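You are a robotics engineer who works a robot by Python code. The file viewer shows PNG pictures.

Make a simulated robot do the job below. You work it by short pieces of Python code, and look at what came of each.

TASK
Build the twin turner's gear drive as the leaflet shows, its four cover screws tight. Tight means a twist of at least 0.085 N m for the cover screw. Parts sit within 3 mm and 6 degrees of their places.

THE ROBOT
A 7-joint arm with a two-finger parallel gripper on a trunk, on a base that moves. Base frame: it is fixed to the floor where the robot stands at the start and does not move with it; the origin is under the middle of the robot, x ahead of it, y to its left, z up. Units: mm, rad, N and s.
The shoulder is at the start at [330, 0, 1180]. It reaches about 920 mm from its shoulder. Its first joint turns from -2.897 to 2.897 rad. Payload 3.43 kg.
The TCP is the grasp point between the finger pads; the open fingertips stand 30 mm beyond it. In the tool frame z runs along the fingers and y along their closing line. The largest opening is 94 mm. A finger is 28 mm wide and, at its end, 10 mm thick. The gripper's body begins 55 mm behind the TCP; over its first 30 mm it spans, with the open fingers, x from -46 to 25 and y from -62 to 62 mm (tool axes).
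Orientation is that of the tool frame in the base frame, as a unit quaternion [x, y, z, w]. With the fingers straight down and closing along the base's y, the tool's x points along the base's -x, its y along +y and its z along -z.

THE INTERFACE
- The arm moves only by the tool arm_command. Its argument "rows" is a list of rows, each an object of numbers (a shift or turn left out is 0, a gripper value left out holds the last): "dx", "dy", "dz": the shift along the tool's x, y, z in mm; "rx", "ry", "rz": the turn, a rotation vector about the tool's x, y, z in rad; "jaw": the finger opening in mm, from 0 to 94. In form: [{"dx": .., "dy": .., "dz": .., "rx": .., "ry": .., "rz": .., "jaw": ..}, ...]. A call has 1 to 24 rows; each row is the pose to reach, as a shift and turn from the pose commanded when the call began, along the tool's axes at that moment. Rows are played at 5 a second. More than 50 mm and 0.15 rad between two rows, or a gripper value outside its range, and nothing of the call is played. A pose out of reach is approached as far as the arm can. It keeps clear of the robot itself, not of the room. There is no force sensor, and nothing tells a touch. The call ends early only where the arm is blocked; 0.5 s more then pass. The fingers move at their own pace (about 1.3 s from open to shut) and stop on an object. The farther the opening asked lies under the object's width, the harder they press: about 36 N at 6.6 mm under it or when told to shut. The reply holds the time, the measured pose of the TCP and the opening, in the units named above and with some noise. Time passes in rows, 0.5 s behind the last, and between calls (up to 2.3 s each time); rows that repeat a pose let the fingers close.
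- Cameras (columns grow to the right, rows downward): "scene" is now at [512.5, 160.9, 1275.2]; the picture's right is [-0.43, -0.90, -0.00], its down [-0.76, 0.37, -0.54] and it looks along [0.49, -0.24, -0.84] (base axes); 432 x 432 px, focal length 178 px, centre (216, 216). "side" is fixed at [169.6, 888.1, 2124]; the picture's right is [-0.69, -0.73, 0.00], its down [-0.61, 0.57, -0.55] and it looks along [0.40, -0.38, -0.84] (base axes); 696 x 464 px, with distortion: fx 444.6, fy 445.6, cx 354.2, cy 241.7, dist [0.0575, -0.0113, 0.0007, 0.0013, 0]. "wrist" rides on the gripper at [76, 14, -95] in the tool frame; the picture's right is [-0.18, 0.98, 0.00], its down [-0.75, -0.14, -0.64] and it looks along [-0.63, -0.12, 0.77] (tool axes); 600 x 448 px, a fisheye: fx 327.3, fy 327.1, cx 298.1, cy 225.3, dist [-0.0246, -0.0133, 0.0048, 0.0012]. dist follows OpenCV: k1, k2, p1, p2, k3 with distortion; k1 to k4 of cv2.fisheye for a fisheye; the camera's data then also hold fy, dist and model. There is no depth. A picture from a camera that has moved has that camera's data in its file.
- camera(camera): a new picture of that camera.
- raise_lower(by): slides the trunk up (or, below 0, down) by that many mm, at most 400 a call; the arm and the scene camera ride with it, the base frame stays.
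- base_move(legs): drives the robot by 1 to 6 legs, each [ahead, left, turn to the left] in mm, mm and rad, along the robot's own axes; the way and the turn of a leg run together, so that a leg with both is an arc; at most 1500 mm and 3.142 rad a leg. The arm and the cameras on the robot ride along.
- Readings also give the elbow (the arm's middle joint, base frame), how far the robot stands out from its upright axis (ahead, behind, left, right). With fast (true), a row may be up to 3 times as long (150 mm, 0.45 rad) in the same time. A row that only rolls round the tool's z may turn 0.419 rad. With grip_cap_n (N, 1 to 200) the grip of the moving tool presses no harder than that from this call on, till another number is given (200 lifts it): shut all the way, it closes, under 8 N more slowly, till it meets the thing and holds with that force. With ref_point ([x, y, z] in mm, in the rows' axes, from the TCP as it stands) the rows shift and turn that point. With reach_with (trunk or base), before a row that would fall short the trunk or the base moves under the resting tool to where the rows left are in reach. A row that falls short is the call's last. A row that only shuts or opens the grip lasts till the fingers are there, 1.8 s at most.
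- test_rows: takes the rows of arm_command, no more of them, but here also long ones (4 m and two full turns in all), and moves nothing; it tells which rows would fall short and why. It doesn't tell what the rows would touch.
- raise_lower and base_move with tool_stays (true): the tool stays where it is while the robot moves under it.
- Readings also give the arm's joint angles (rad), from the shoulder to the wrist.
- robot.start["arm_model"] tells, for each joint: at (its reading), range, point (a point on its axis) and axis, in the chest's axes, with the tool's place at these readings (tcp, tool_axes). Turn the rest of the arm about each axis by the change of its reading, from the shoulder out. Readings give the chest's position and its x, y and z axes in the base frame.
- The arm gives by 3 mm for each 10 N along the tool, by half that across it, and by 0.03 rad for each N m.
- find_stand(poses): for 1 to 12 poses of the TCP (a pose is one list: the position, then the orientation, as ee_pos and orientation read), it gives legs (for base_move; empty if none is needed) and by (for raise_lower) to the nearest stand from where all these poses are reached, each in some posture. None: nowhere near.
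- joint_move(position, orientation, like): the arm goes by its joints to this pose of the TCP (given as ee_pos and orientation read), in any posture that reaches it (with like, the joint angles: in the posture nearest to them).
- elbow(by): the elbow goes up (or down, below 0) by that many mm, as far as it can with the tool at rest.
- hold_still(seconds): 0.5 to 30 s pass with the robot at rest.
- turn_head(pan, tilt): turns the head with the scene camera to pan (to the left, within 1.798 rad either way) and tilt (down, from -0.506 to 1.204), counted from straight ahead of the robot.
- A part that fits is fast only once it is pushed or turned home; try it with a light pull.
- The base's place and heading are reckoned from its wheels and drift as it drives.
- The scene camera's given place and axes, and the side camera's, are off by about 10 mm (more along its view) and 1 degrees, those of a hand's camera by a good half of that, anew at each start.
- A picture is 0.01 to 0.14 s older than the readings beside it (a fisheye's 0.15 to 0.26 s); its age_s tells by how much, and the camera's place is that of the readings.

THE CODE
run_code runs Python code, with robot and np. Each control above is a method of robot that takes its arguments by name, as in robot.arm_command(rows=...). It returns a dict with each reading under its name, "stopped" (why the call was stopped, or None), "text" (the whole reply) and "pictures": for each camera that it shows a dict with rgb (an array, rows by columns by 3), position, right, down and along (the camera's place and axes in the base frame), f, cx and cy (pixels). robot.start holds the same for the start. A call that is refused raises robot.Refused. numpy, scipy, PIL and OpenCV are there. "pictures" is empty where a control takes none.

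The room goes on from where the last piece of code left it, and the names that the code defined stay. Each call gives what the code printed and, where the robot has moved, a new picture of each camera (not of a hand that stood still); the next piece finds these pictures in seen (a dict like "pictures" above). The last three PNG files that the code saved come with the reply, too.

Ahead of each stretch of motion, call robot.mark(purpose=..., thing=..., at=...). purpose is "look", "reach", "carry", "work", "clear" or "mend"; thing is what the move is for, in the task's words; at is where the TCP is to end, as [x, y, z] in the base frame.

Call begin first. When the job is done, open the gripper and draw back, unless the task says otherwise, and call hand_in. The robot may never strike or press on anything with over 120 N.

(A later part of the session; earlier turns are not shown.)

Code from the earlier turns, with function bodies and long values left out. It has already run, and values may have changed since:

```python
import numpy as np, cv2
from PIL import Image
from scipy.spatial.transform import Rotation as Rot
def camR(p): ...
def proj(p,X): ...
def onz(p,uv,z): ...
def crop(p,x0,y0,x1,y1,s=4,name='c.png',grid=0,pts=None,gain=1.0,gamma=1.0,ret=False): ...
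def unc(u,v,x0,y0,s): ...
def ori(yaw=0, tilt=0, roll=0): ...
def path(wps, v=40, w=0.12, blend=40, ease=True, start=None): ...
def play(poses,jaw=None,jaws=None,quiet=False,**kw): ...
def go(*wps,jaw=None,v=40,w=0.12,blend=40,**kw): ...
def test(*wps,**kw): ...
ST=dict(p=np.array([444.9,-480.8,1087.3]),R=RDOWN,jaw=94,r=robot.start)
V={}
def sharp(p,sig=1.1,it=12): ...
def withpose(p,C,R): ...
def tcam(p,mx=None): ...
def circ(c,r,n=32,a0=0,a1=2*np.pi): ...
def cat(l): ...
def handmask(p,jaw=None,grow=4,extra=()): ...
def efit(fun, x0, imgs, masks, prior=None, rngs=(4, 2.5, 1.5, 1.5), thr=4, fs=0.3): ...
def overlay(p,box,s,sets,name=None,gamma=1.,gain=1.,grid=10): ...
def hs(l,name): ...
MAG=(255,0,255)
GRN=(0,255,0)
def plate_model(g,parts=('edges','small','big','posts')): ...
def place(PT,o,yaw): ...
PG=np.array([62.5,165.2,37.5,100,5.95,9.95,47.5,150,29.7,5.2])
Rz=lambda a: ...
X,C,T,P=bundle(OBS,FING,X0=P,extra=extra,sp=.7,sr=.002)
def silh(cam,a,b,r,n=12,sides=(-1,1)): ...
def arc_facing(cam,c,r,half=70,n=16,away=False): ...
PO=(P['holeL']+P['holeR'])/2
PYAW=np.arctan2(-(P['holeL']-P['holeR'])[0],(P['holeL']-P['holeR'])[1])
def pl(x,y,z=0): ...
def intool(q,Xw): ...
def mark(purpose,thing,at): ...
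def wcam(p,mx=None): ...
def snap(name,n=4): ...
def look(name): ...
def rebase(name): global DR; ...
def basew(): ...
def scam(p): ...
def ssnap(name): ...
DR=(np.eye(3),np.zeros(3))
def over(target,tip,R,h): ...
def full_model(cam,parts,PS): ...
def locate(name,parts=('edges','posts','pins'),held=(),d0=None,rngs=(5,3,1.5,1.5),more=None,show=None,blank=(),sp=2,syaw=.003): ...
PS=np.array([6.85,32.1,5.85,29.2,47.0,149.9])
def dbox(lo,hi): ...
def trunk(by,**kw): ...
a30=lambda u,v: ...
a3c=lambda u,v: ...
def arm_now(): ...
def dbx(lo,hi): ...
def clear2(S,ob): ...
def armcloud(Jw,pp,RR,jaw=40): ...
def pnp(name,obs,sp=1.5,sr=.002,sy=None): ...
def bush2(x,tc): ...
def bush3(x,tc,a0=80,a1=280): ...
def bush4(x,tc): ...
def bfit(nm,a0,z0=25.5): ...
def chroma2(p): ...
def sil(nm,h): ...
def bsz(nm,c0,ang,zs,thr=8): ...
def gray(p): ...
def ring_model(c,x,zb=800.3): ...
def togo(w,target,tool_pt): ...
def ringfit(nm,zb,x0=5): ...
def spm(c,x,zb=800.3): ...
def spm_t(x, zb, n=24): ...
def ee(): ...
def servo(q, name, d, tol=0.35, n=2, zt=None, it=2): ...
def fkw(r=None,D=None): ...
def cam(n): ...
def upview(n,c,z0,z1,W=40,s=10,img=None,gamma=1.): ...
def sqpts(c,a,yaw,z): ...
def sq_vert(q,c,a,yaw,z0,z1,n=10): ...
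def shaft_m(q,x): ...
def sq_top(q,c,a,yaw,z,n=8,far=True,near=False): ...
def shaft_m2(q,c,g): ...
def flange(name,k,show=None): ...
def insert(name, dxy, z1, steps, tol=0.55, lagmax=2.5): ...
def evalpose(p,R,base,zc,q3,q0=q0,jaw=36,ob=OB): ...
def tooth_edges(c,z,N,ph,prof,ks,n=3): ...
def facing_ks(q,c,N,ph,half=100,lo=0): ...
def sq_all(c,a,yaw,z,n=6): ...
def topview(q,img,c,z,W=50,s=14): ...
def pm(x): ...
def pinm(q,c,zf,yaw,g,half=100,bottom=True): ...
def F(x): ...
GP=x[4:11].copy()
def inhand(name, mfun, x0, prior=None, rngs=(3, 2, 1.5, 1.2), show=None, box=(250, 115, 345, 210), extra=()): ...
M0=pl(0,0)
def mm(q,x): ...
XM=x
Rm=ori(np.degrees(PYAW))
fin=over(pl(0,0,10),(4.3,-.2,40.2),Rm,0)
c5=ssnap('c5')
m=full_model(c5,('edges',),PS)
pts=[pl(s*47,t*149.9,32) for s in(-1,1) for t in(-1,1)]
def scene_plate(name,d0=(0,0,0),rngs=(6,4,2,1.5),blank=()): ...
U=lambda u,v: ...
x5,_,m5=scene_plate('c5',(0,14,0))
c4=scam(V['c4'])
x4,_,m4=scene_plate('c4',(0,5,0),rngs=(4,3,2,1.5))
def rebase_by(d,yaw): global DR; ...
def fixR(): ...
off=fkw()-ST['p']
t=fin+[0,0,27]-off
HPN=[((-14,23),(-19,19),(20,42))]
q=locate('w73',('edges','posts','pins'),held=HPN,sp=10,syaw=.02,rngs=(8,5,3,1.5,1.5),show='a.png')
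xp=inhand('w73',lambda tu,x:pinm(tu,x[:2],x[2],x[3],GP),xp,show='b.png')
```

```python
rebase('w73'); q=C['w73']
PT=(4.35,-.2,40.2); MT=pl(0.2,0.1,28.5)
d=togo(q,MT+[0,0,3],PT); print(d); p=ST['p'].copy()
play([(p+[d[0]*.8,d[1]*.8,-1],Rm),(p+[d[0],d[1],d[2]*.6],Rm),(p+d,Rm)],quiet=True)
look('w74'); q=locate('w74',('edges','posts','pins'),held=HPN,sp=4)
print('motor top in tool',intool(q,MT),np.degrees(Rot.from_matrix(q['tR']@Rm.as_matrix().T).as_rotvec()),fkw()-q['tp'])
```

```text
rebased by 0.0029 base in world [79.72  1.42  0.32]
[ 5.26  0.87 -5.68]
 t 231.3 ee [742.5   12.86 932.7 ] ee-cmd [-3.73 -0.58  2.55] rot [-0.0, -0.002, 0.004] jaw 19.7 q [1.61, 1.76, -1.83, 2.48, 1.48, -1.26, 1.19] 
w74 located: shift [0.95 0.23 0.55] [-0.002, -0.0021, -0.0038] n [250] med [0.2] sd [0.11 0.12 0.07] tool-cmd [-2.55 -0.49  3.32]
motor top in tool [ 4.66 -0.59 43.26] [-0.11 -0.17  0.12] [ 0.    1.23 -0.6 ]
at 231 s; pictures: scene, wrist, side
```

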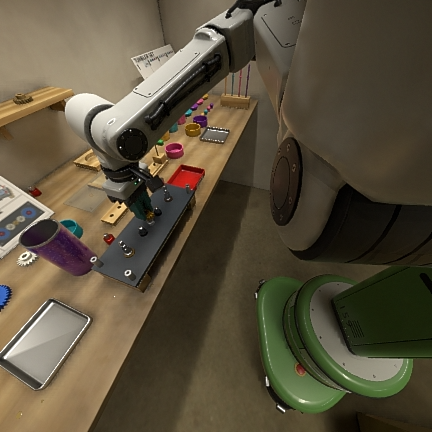

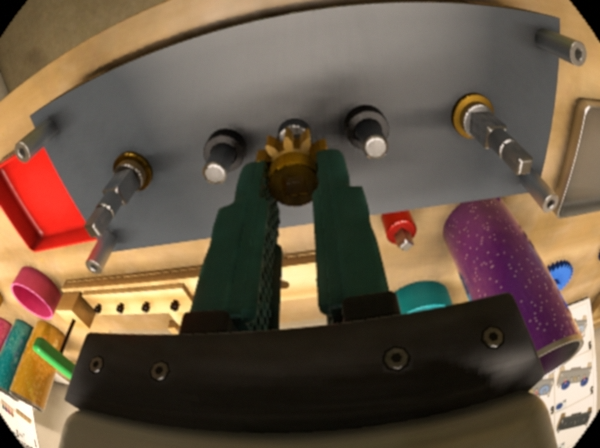

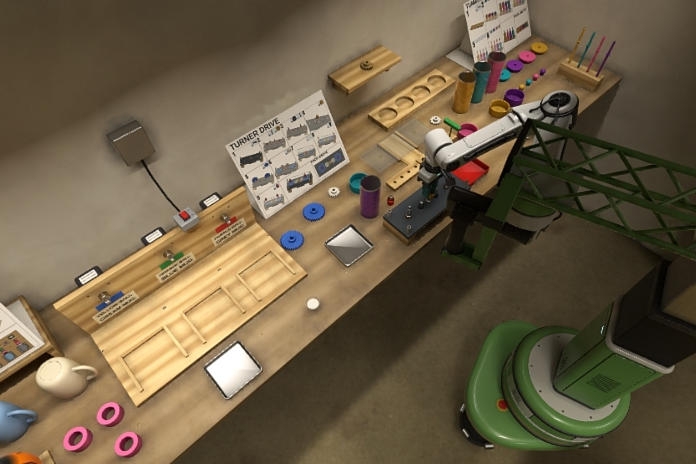

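```python
def lower(dxy,steps,ref,quiet=False):
    p=ST['p'].copy()+np.r_[dxy,0]; R=ST['R']
    play([(p+[0,0,-z],R) for z in steps],quiet=True); f=fkw(); lag=(f-ST['p'])[2]-ref[1]
    print('moved',f-ref[0],'lag',round(lag,2),'jaw',ST['r']['grip_width']); return lag
def refnow(): return fkw(),(fkw()-ST['p'])[2]
ref=refnow()
lag=lower([-.3,-.4],(1,2.5,4,5.5,7.5),ref)
if lag<1.6:
    lag=lower([0,0],(3,7,11,14,16.5,18.5),ref)
snap('w75'); q=locate('w75',('edges','posts','pins'),held=HPN,sp=4); print('seat in tool',intool(q,pl(0.2,.1,10)))
crop(sharp(V['w75']),210,100,390,230,7,'a.png',gamma=.7)
```

```text
moved [-0.09 -0.83 -7.7 ] lag -0.2 jaw 19.7
moved [  0.13  -1.   -20.28] lag 5.72 jaw 19.7
w75 located: shift [1.35 0.26 0.86] [-0.0016, -0.0006, -0.0025] n [231] med [0.2] sd [0.11 0.08 0.08] tool-cmd [-2.17 -0.29  8.77]
seat in tool [ 4.71 -0.38 41.22]
at 234 s; pictures: scene, wrist, side, a.png
```

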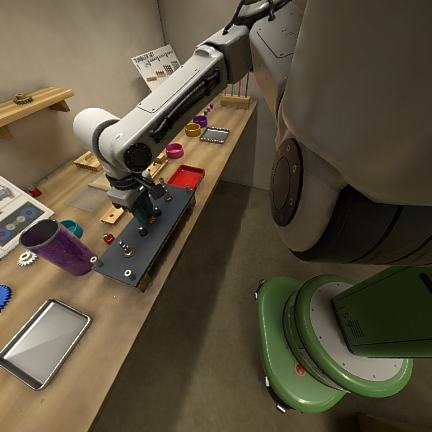

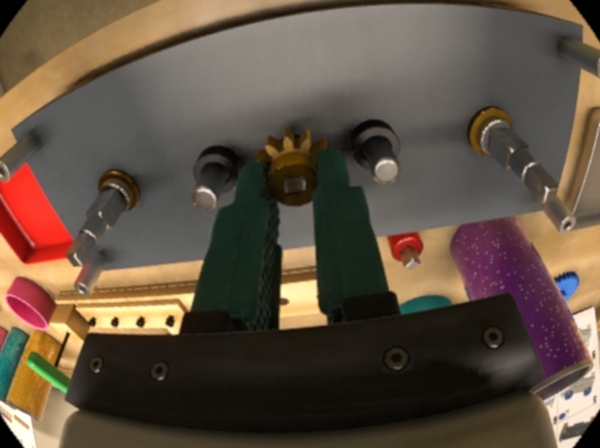

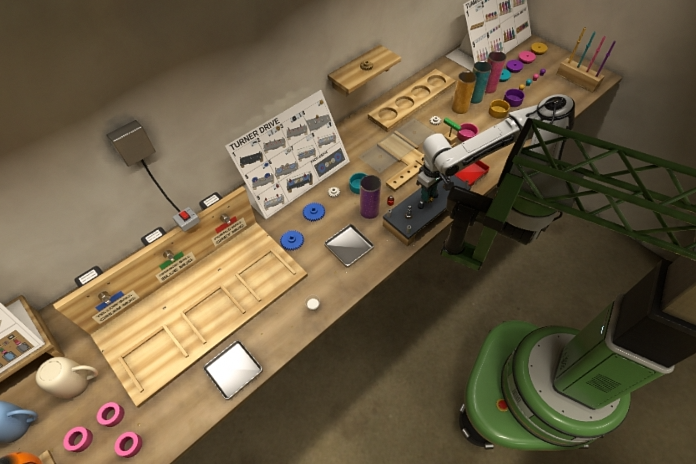

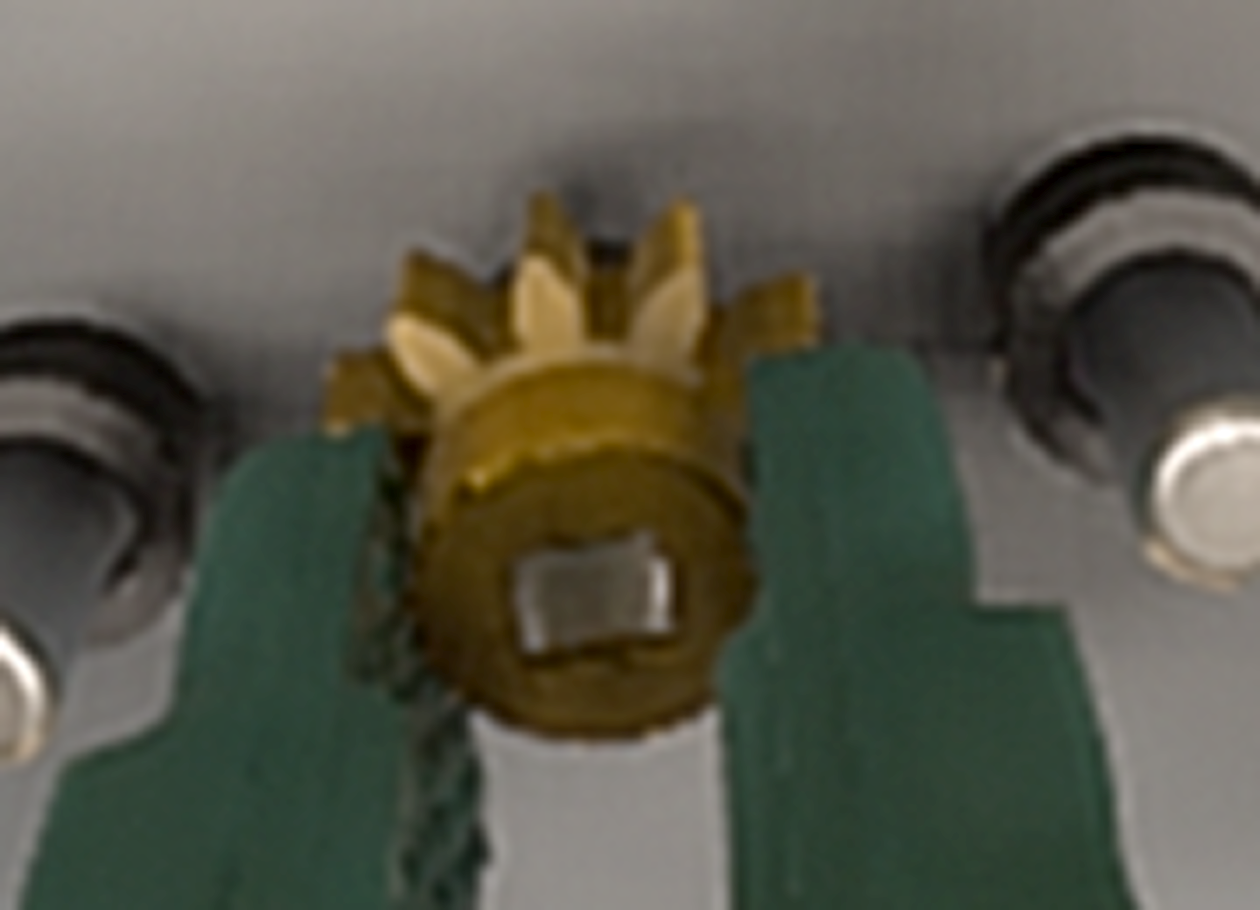

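```python
ns=['w56','w52','w53','w67','w68','w62']; qs=[C[n] for n in ns]; c=XM[:2]
def mm(q,x):
    A=sqpts(c,7.8,PYAW,861.7+x[0]); return cat([sq_top(q,c,7.8,PYAW,861.7+x[0],6,far=False,near=True)])
x,info=efit(lambda x:[(q,*mm(q,x)) for q in qs],[10.],[V[n]['f32'] for n in ns],[handmask(V[n],grow=2) for n in ns],rngs=(2,1.5,1.2)); print('collar top',x,info['med'])
l=[]
for n,q in zip(ns,qs):
    u=proj(q,M0+[0,0,12])[0]; l.append(overlay(sharp(V[n]),(u[0]-25,u[1]-30,u[0]+25,u[1]+25),8,[(proj(q,mm(q,x)[0]),MAG)],grid=0)[:430,:395])
Image.fromarray(np.vstack([np.hstack(l[:3]),np.hstack(l[3:])])).save('a.png')
# spacer top and shaft collar
ns=['w73','w74','w75','w67','w68']; qs=[C[n] for n in ns]
def sm(q,x): return cat([arc_facing(q,pl(0,s*37.5,x[0]),x[1],70,16) for s in(-1,1)]+[arc_facing(q,pl(0,s*37.5,0),x[1],70,16) for s in(-1,1)])
x,info=efit(lambda x:[(q,*sm(q,x)) for q in qs],[9.5,10.8],[V[n]['f32'] for n in ns],[handmask(V[n],grow=2,extra=HPN) for n in ns],rngs=(2,1.5,1.2)); print('spacer',x,info['med'])
tc=tcam(V['w72'])
for t in (9,10): print(t,proj(tc,[4.35+17.4,-.2,31.1+t]))
crop(sharp(V['w72']),275,120,320,150,20,'b.png',grid=2)
```

```text
collar top [9.92] [0.43, 0.57, 0.15, 0.12, 0.17, 0.35]
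spacer [ 8.8  10.49] [0.31, 0.43, 0.39, 0.3, 0.26]
9 [[286.16 127.2 ]]
10 [[286.25 126.3 ]]
at 234 s; pictures: a.png, b.png
```

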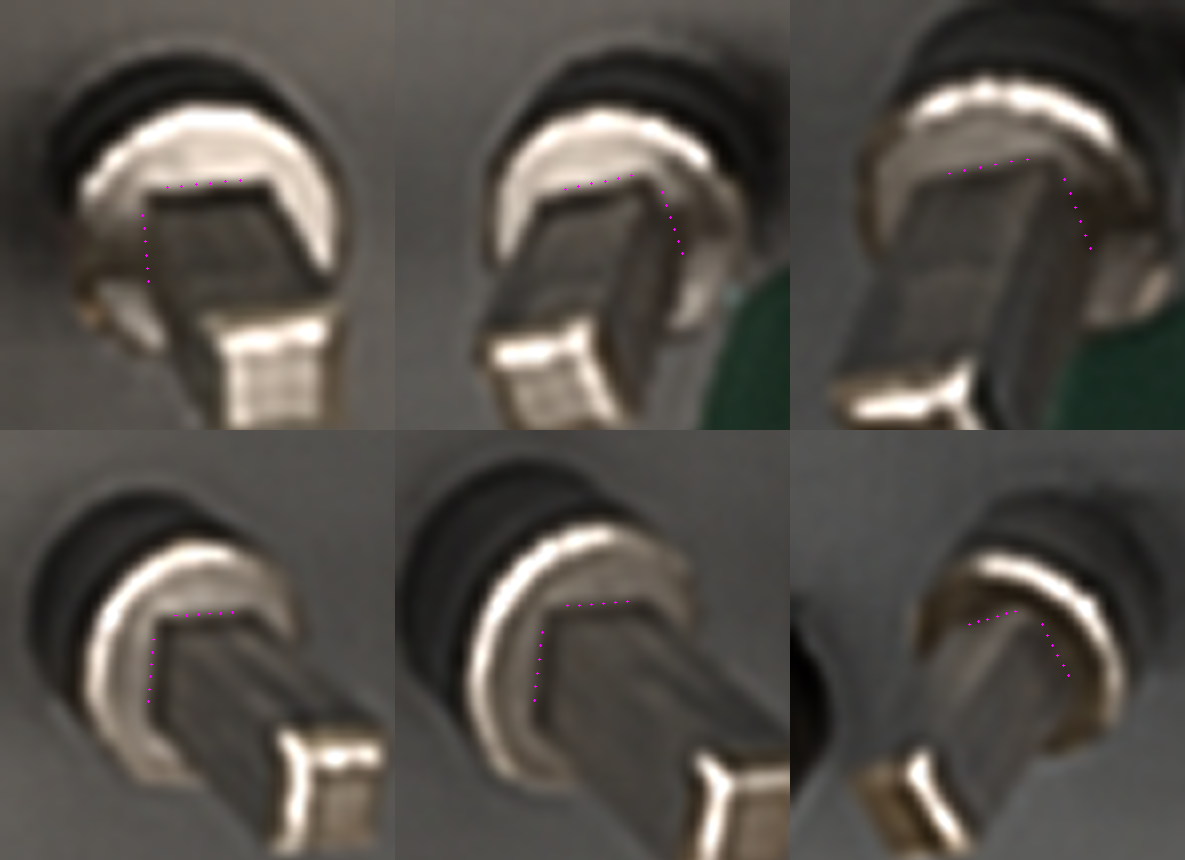

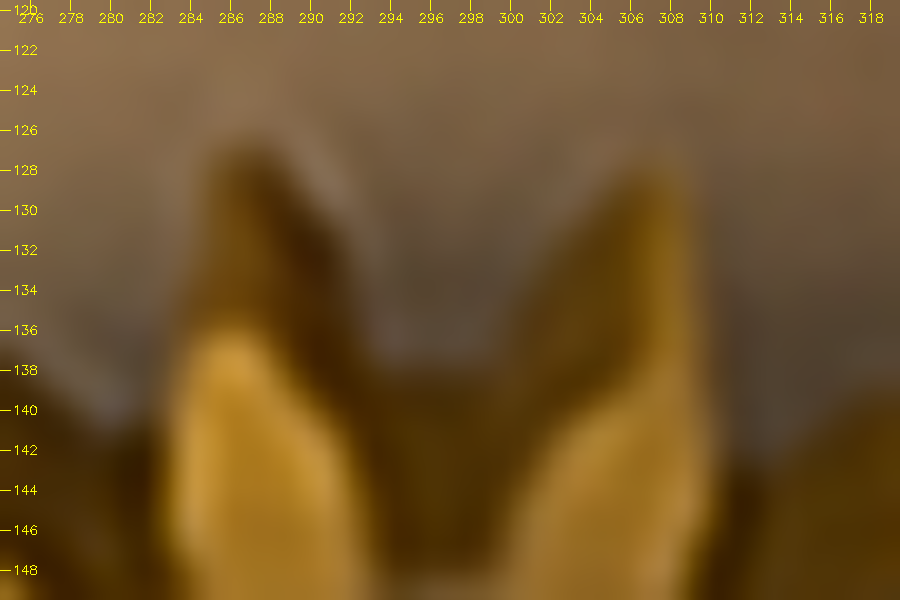

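```python
q=wcam(V['w50']); im=sharp(V['w50'])
BG=[np.array([1023,318.6]),np.array([978.5,457.4])]
hs([topview(q,im,c,810.3,100,7) for c in BG],'a.png')
hs([topview(q,im,c,820.3,40,14) for c in BG],'b.png')
hs([topview(q,im,(1043,202.3),810.3,70,9),topview(wcam(V['w59']),sharp(V['w59']),(1039,-379),810.3,70,9)],'c.png')
```

```text
at 234 s; pictures: a.png, b.png, c.png
```

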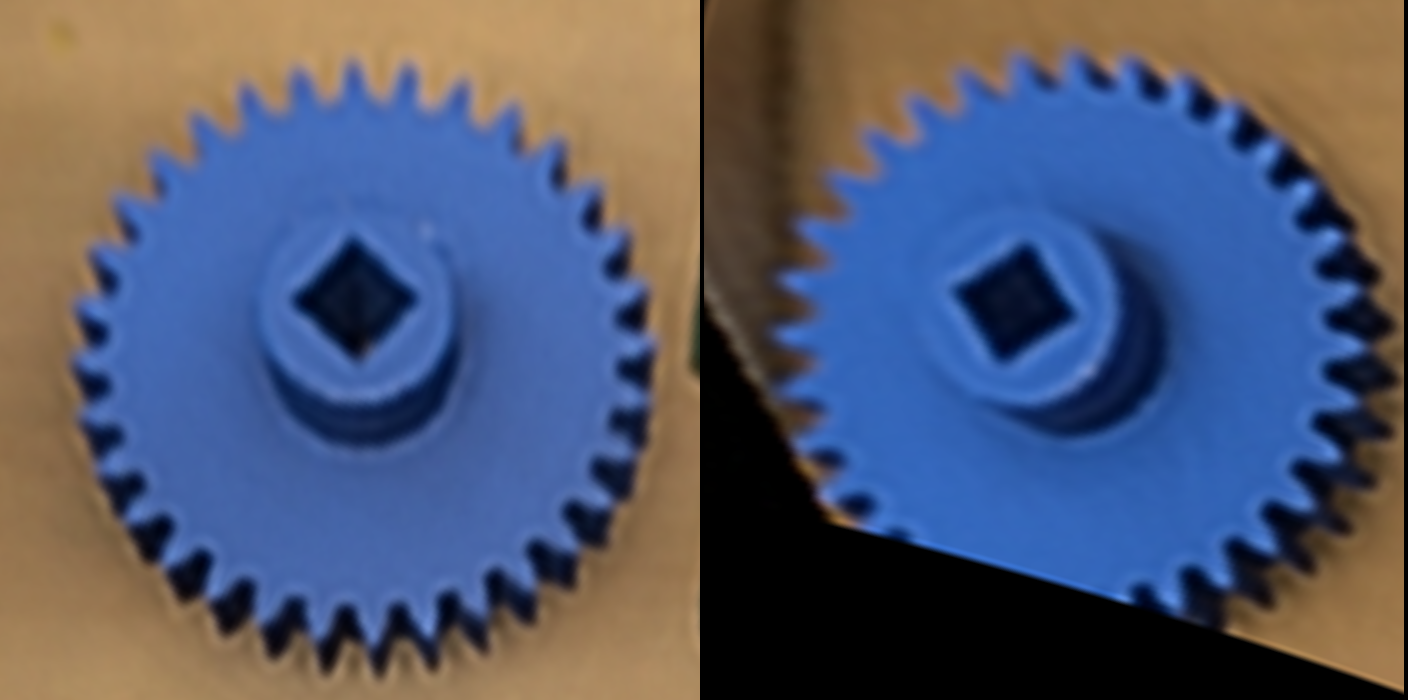

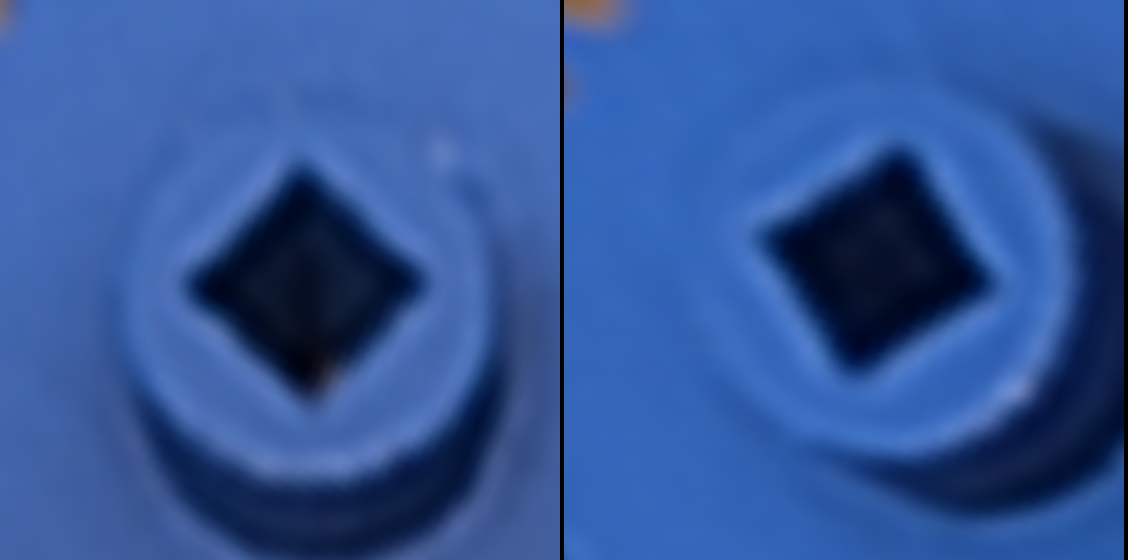

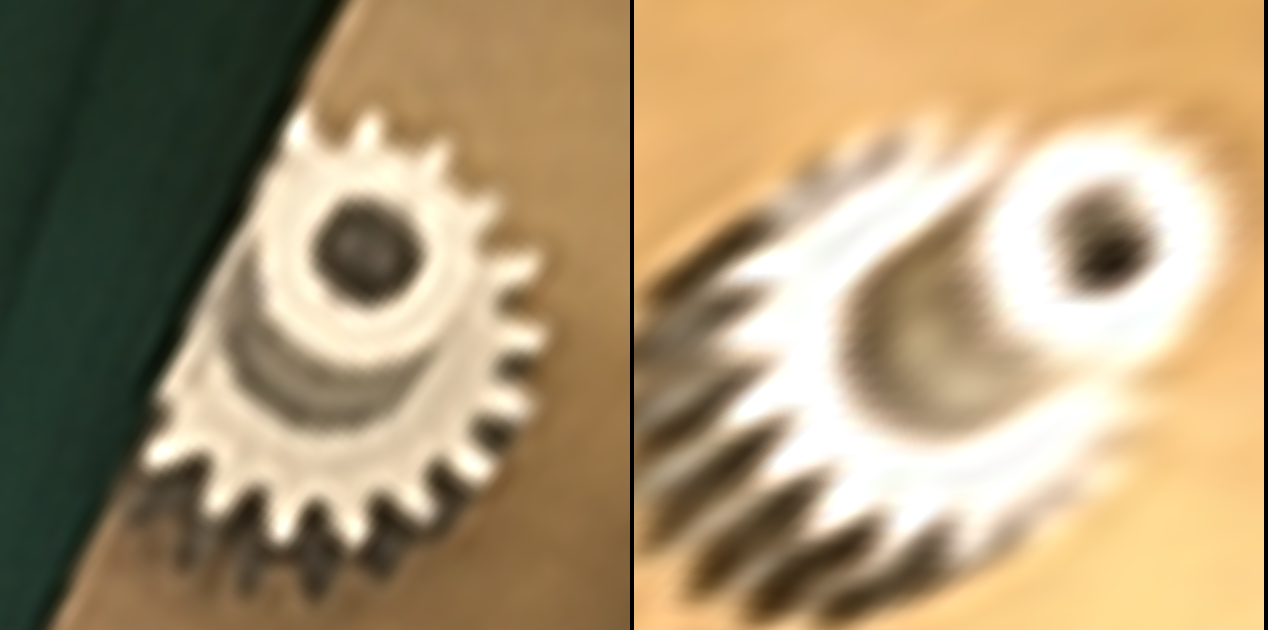

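```python
p=ST['p'].copy(); R=ST['R']
mark('clear','pinion',p+[0,0,60])
play([(p+[0,0,3.5],R),(p+[0,0,6],R)],jaw=27,quiet=True); print(ST['r']['grip_width'])
Rg=ori(47); BG=[np.array([1024.3,316.6,810.3]),np.array([981.5,457,810.3])]
tg=over(BG[0],(4,0,30.9),Rg,0); mark('reach','blue gear',tg)
wps=[(p+[0,0,72],None),((790,285,968),ori(22)),(tg+[0,0,100],Rg),(tg+[0,0,42],Rg)]
test(*wps,blend=35)
ps=path(wps,blend=35,w=.14); js=[None]*len(ps); js[4]=40
r=play(ps,jaws=js)
q=look('w76'); print(fkw(),q['tp'])
crop(sharp(V['w76']),190,30,400,230,6,'a.png',grid=10)
```

```text
27.6
18 rows
every row is in reach
 t 238.9 ee [1025.54  320.66  886.2 ] ee-cmd [-1.48  1.13  3.  ] rot [0.0, 0.0, 0.005] jaw 40.6 q [0.42, 1.57, -1.8, 1.12, 1.67, -1.36, 0.18] 
 t 239.4 ee [1025.64  320.65  886.2 ] ee-cmd [-1.38  1.13  3.  ] rot [0.0, 0.0, 0.005] jaw 40.6 q [0.42, 1.57, -1.8, 1.12, 1.67, -1.36, 0.18] 
[1024.93  321.47  887.38] [1025.57  319.28  886.75]
at 239 s; pictures: scene, wrist, side, a.png
```

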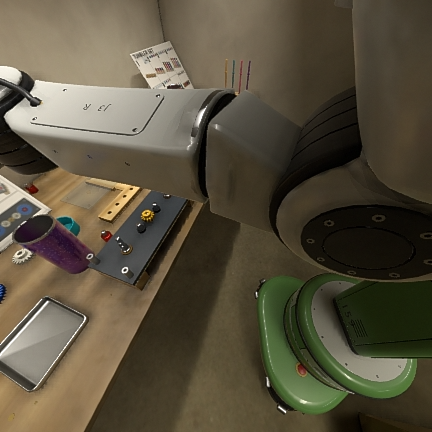

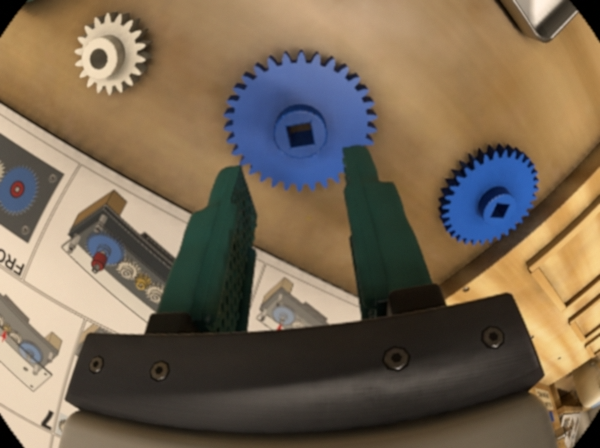

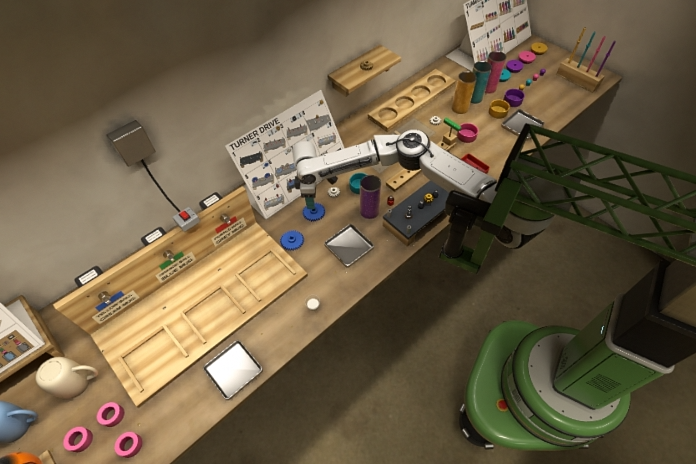

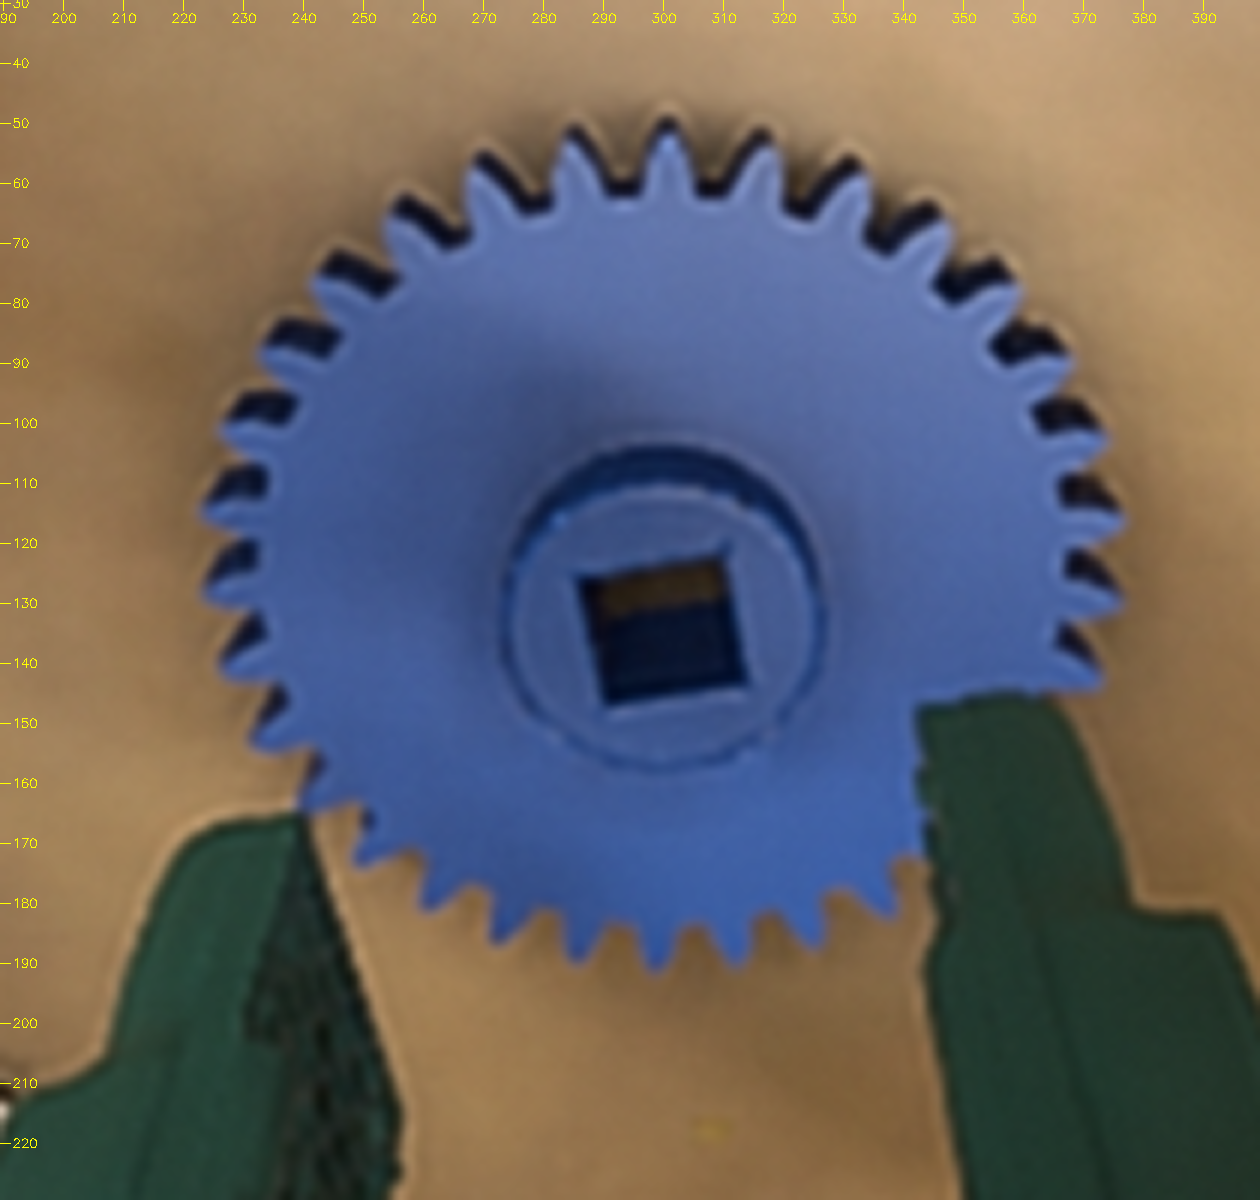

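```python
def gearm(q,c,zf,yaw,g,N,sq=True,bottom=False):
    a,hh,rh,w0,w1,w2=g[:6]; rp=1.25*N; prof=[(rp-2.4,w0),(rp,w1),(rp+2.2,w2)]
    L=[sq_all(c,a,yaw,zf+hh) if sq else circ((*c,zf+hh),a/2,24),arc_facing(q,(*c,zf),rh,60,14),tooth_edges(c,zf,N,yaw,prof,range(N),2)]
    return cat(L)
def Bch(n): return V[n]['f32'][...,2:3]*1.0
q=wcam(V['w76']); U=lambda u,v: unc(u,v,190,30,6)
cs_=onz(q,[U(578,577),U(728,553),U(750,686),U(603,708)],820.3); c=cs_.mean(0); e=cs_[1]-cs_[0]+cs_[2]-cs_[3]; yw=np.arctan2(e[1],e[0])%(np.pi/2); print(c,np.degrees(yw),np.linalg.norm(np.diff(cs_[[0,1,2,3,0]],axis=0),axis=1))
x,info=efit(lambda x:[(q,*gearm(q,x[:2],x[2],x[3],x[4:],32))],[c[0],c[1],810.3,yw,12.6,10,14.2,2.4,1.7,.8],[Bch('w76')],[handmask(V['w76'],grow=2)],rngs=(3,2,1.5,1.2),prior=lambda x:[(x[2]-810)/1,(x[5]-10)/1])
print(x,np.degrees(x[3]),info['n'],info['med'],info['sd']); XB=x; GB=x[4:].copy()
sets=[(proj(q,gearm(q,x[:2],x[2],x[3],x[4:],32)[0]),MAG)]
x2,info=efit(lambda y:[(q,*gearm(q,y[:2],x[2],y[2],GB,32))],[981.5,457,np.radians(33)],[Bch('w76')],[handmask(V['w76'],grow=2)],rngs=(3,2,1.5,1.2)); print(x2,np.degrees(x2[2]),info['med'])
sets.append((proj(q,gearm(q,x2[:2],x[2],x2[2],GB,32)[0]),MAG))
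overlay(sharp(V['w76']),(215,40,550,255),5,sets,'a.png'); print(intool(q,x[:3]))
hs([topview(q,sharp(V['w76']),(1043,202.3),810.3,70,10),topview(q,sharp(V['w76']),(1043,202.3),820.3,70,10)],'b.png')
```

```text
[1019.77  317.26  820.3 ] 46.32272075415304 [12.69 12.68 12.86 12.62]
[1020.23  317.34  809.62    0.82   12.42    9.64   13.87    2.24    1.67    0.62] 47.068198455558 [262] [0.14] [0.25 0.19 0.75 0.   0.1  0.14 0.08 0.06 0.08 0.12]
[982.26 455.85   0.53] 30.485852894520303 [0.52]
[ 5.14  2.6  77.12]
at 239 s; pictures: a.png, b.png
```

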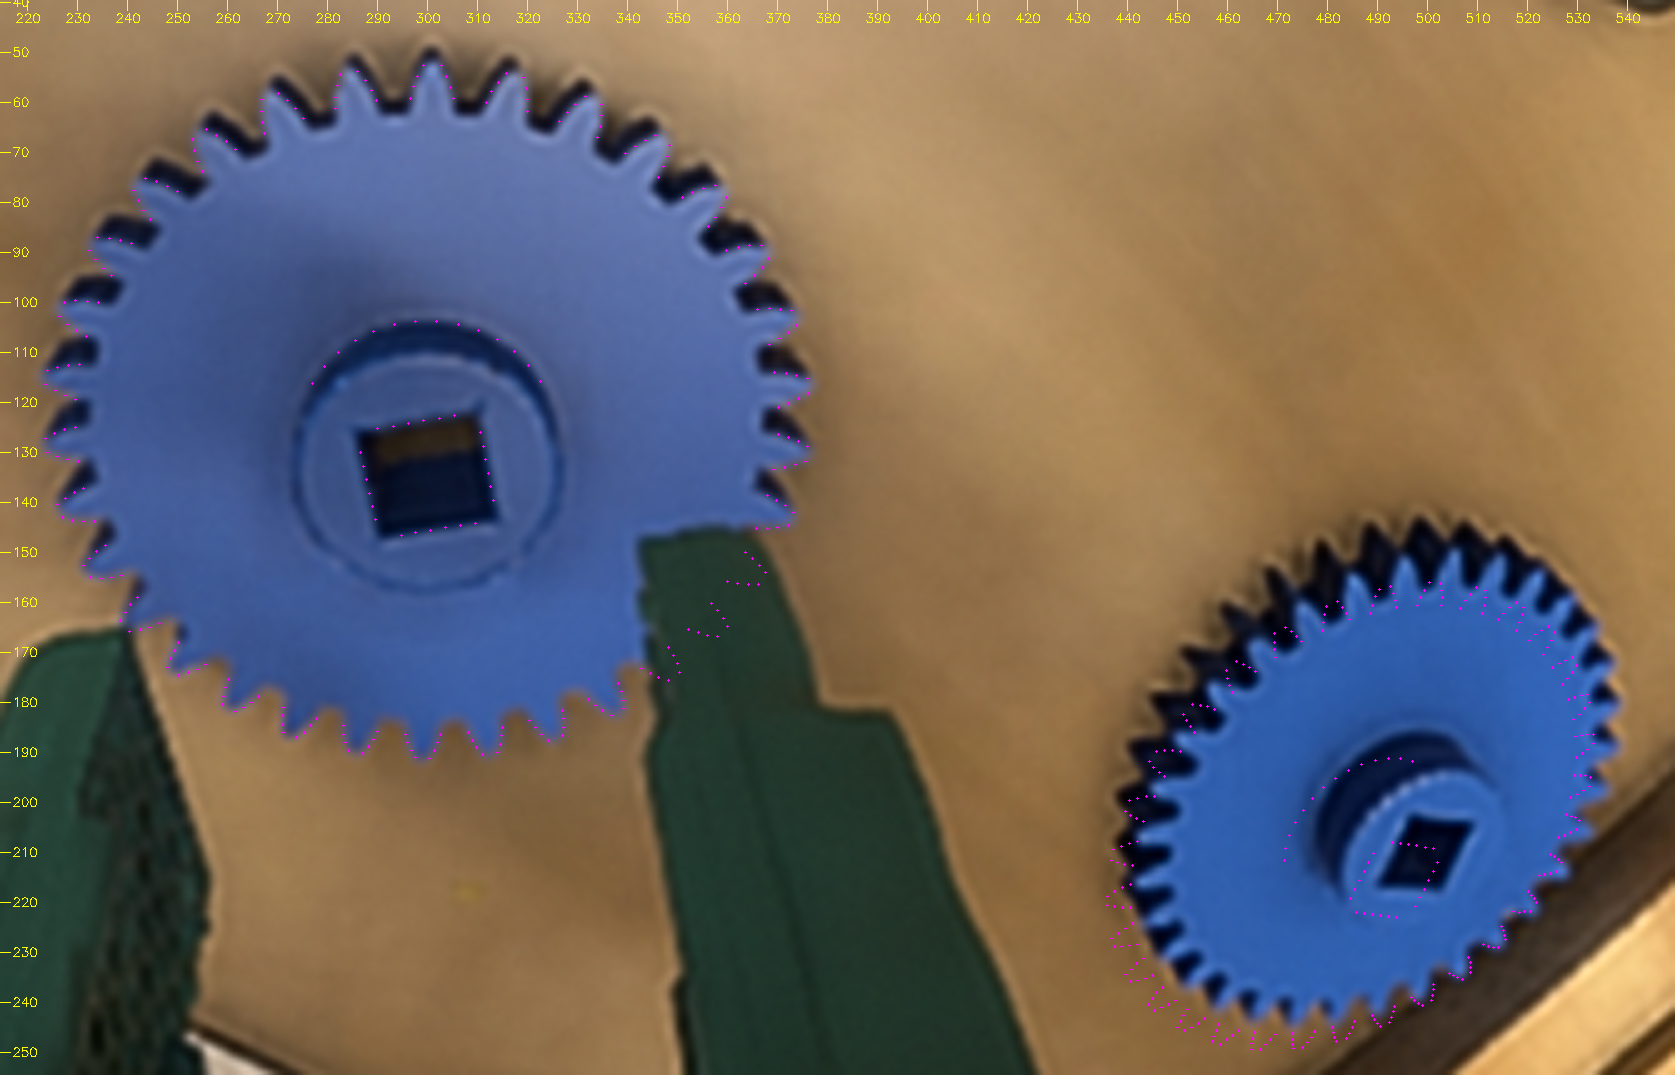

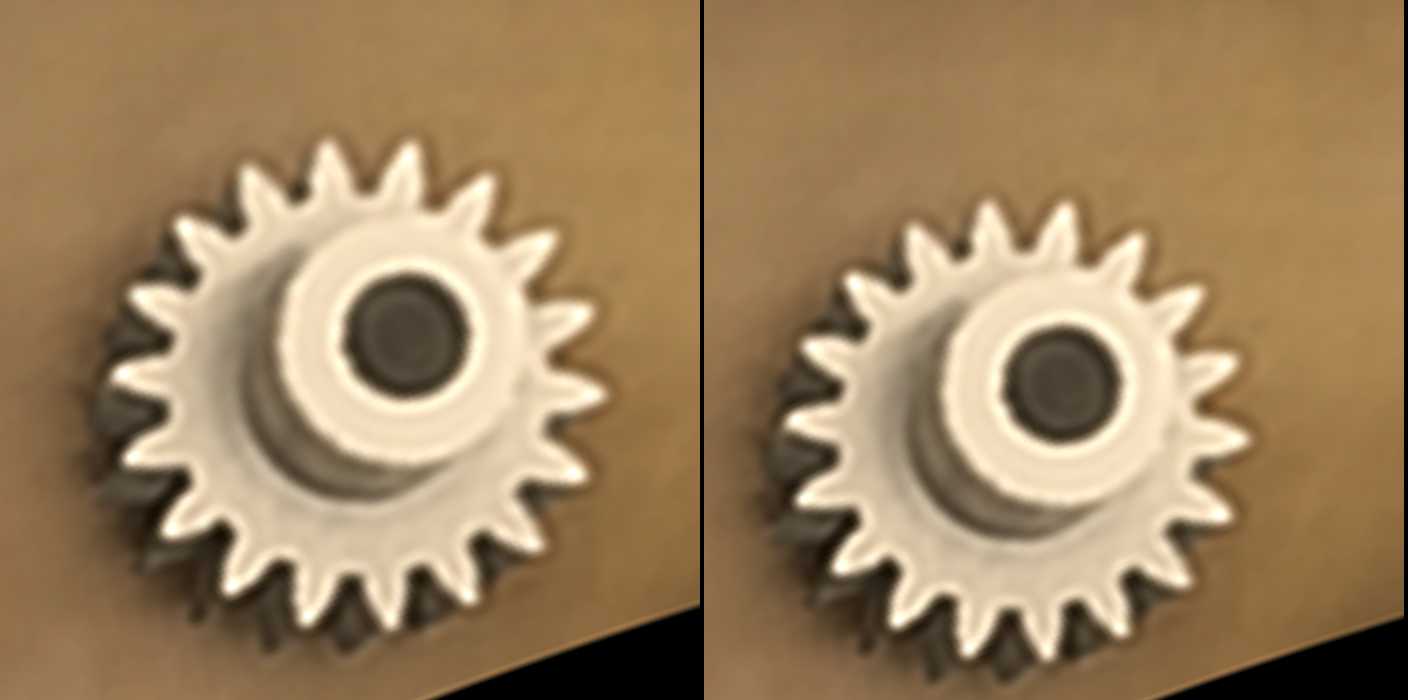

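```python
def descend_grip(name,C0,R,tool=(4,0,30.9),v=20,jaw=None,thing='',dz=0.3):
    q=cam(name) if name in C else wcam(V[name]); tp=over(C0,tool,R,dz); d=tp-q['tp']; goal=fkw(V[name]['r'])+d; p=ST['p'].copy()
    mark('reach',thing,tp)
    r=go((p+[d[0],d[1],d[2]*.5],R),(p+d+[0,0,2.5],R),v=v,blend=8,jaw=jaw,quiet=True); m=goal-fkw(); print('left',m)
    t=ST['p']+m*[.85,.85,1]
    r=play([(t,R),(t,R)],jaws=[None,0]); print('left',goal-fkw()); return r
r=descend_grip('w76',XB[:3],ori(47.05),thing='blue gear')
snap('w77')
def inhand(name,mfun,x0,prior=None,rngs=(3,2,1.5,1.2),show=None,box=(250,115,345,210),extra=(),img=None):
    tc=tcam(V[name]); M=np.diag([-1.,1,-1]); tu=withpose(tc,M@np.array(tc['position']),camR(tc)@M)
    x,info=efit(lambda x:[(tu,*mfun(tu,x))],x0,[V[name]['f32'] if img is None else img],[handmask(V[name],grow=1,extra=extra)],rngs=rngs,prior=prior)
    print(name,'in hand: tool xyz',M@x[:3],'yaw',np.degrees(x[3]).round(2),x[4:],info['n'],info['med'],'sd',info['sd'])
    if show: overlay(sharp(V[name]),box,min(10,1300//(box[2]-box[0])),[(proj(tu,mfun(tu,x)[0]),MAG)],show,gamma=.8)
    return x
xb=inhand('w77',lambda tu,x:gearm(tu,x[:2],x[2],x[3],GB,32),[-4,0,-31.2,0],show='a.png',box=(185,65,405,260),img=Bch('w77'),rngs=(4,3,2,1.5,1.2))
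```

```text
left [ 0.65  2.18 -0.53]
 t 241.6 ee [1022.94  322.88  841.9 ] ee-cmd [-2.02  0.51  2.66] rot [0.0, 0.0, 0.004] jaw 26.7 q [0.4, 1.49, -1.82, 1.08, 1.62, -1.31, 0.18] 
left [ 0.44 -1.15  0.17]
w77 in hand: tool xyz [ 4.14 -0.06 31.65] yaw -0.15 [] [222] [0.12] sd [0.05 0.02 0.09 0.  ]
at 242 s; pictures: scene, wrist, side, a.png
```

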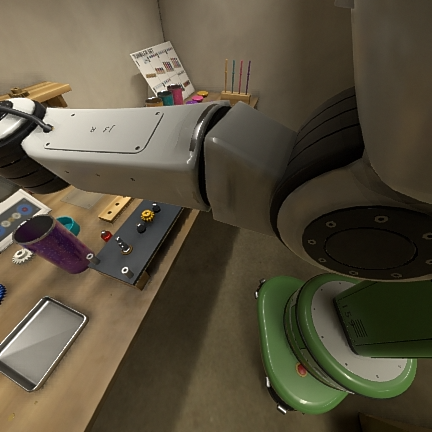

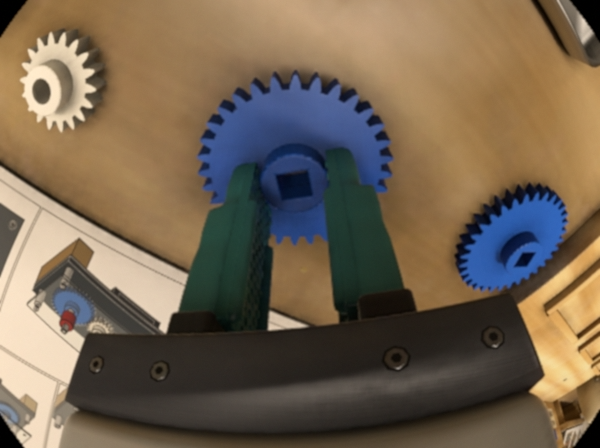

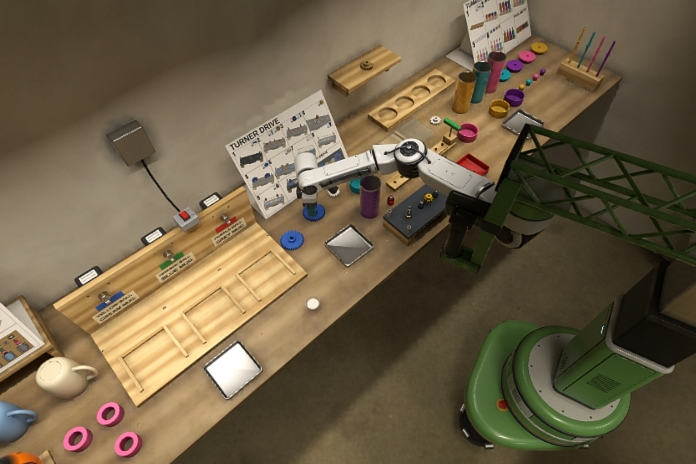

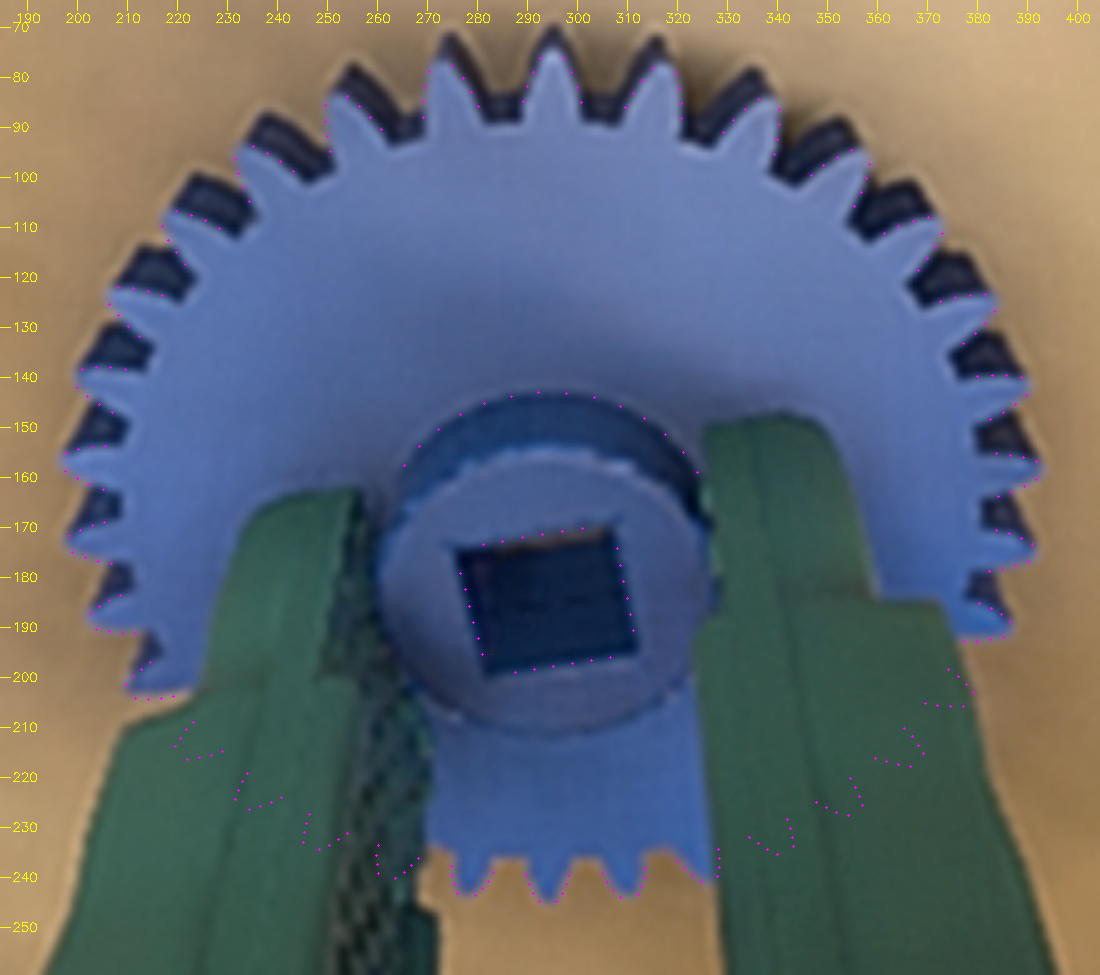

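```python
ns=['w73','w74','w75']; qs=[C[n] for n in ns]
def shp(q,x,k):
    c=pl(0,100*k)[:2]+x[:2]; ct=c+x[3:5]; cm=c+x[3:5]*.6; yaw=x[2]; Z=861.7
    return cat([sq_vert(q,c,12.1,yaw,Z+12,Z+26),sq_vert(q,ct,7.8,yaw,Z+43,Z+53),silh(q,[*cm,Z+32],[*cm,Z+39],5.6,6),sq_top(q,ct,7.8,yaw,Z+x[5])])
l=[]
for k in (1,-1):
    x,info=efit(lambda x:[(q,*shp(q,x,k)) for q in qs],[0,0,PYAW,0,0,55.7],[V[n]['f32'] for n in ns],[handmask(V[n],grow=2) for n in ns],rngs=(2,1.5,1.2),prior=lambda x:np.r_[x[:2]/.3,x[3:5]/1,(x[5]-55.7)/.7])
    print(k,x,np.degrees(x[2]-PYAW),info['n'],info['med'],info['sd'])
    u=proj(qs[1],pl(0,100*k,28))[0]; l.append(overlay(sharp(V['w74']),(u[0]-45,u[1]-50,u[0]+45,u[1]+55),8,[(proj(qs[1],shp(qs[1],x,k)[0]),MAG)]))
hs(l,'a.png')
Rm=ori(np.degrees(PYAW)+.15); t=over(pl(0,-100,55.7),(4.14,-.06,41.6),Rm,6); p=ST['p'].copy(); print(t)
wps=[(p+[0,0,70],None),((790,300,975),ori(25)),((745,100,988),ori(8)),(t+[0,0,22],Rm),(t,Rm)]
test(*wps,blend=40)
```

```text
1 [ 0.85  0.01 -0.1  -0.34 -0.47 57.  ] -4.693430434963995 [66, 65, 64] [0.21, 0.17, 0.22] [0.16 0.18 0.01 0.24 0.27 0.24]
-1 [ 0.6  -0.11 -0.03 -0.37  0.64 56.98] -0.8454510756136326 [80, 78, 73] [0.14, 0.24, 0.21] [0.13 0.23 0.   0.21 0.35 0.22]
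[741.55 -87.74 965.  ]
21 rows
every row is in reach
at 242 s; pictures: scene, wrist, side, a.png
```

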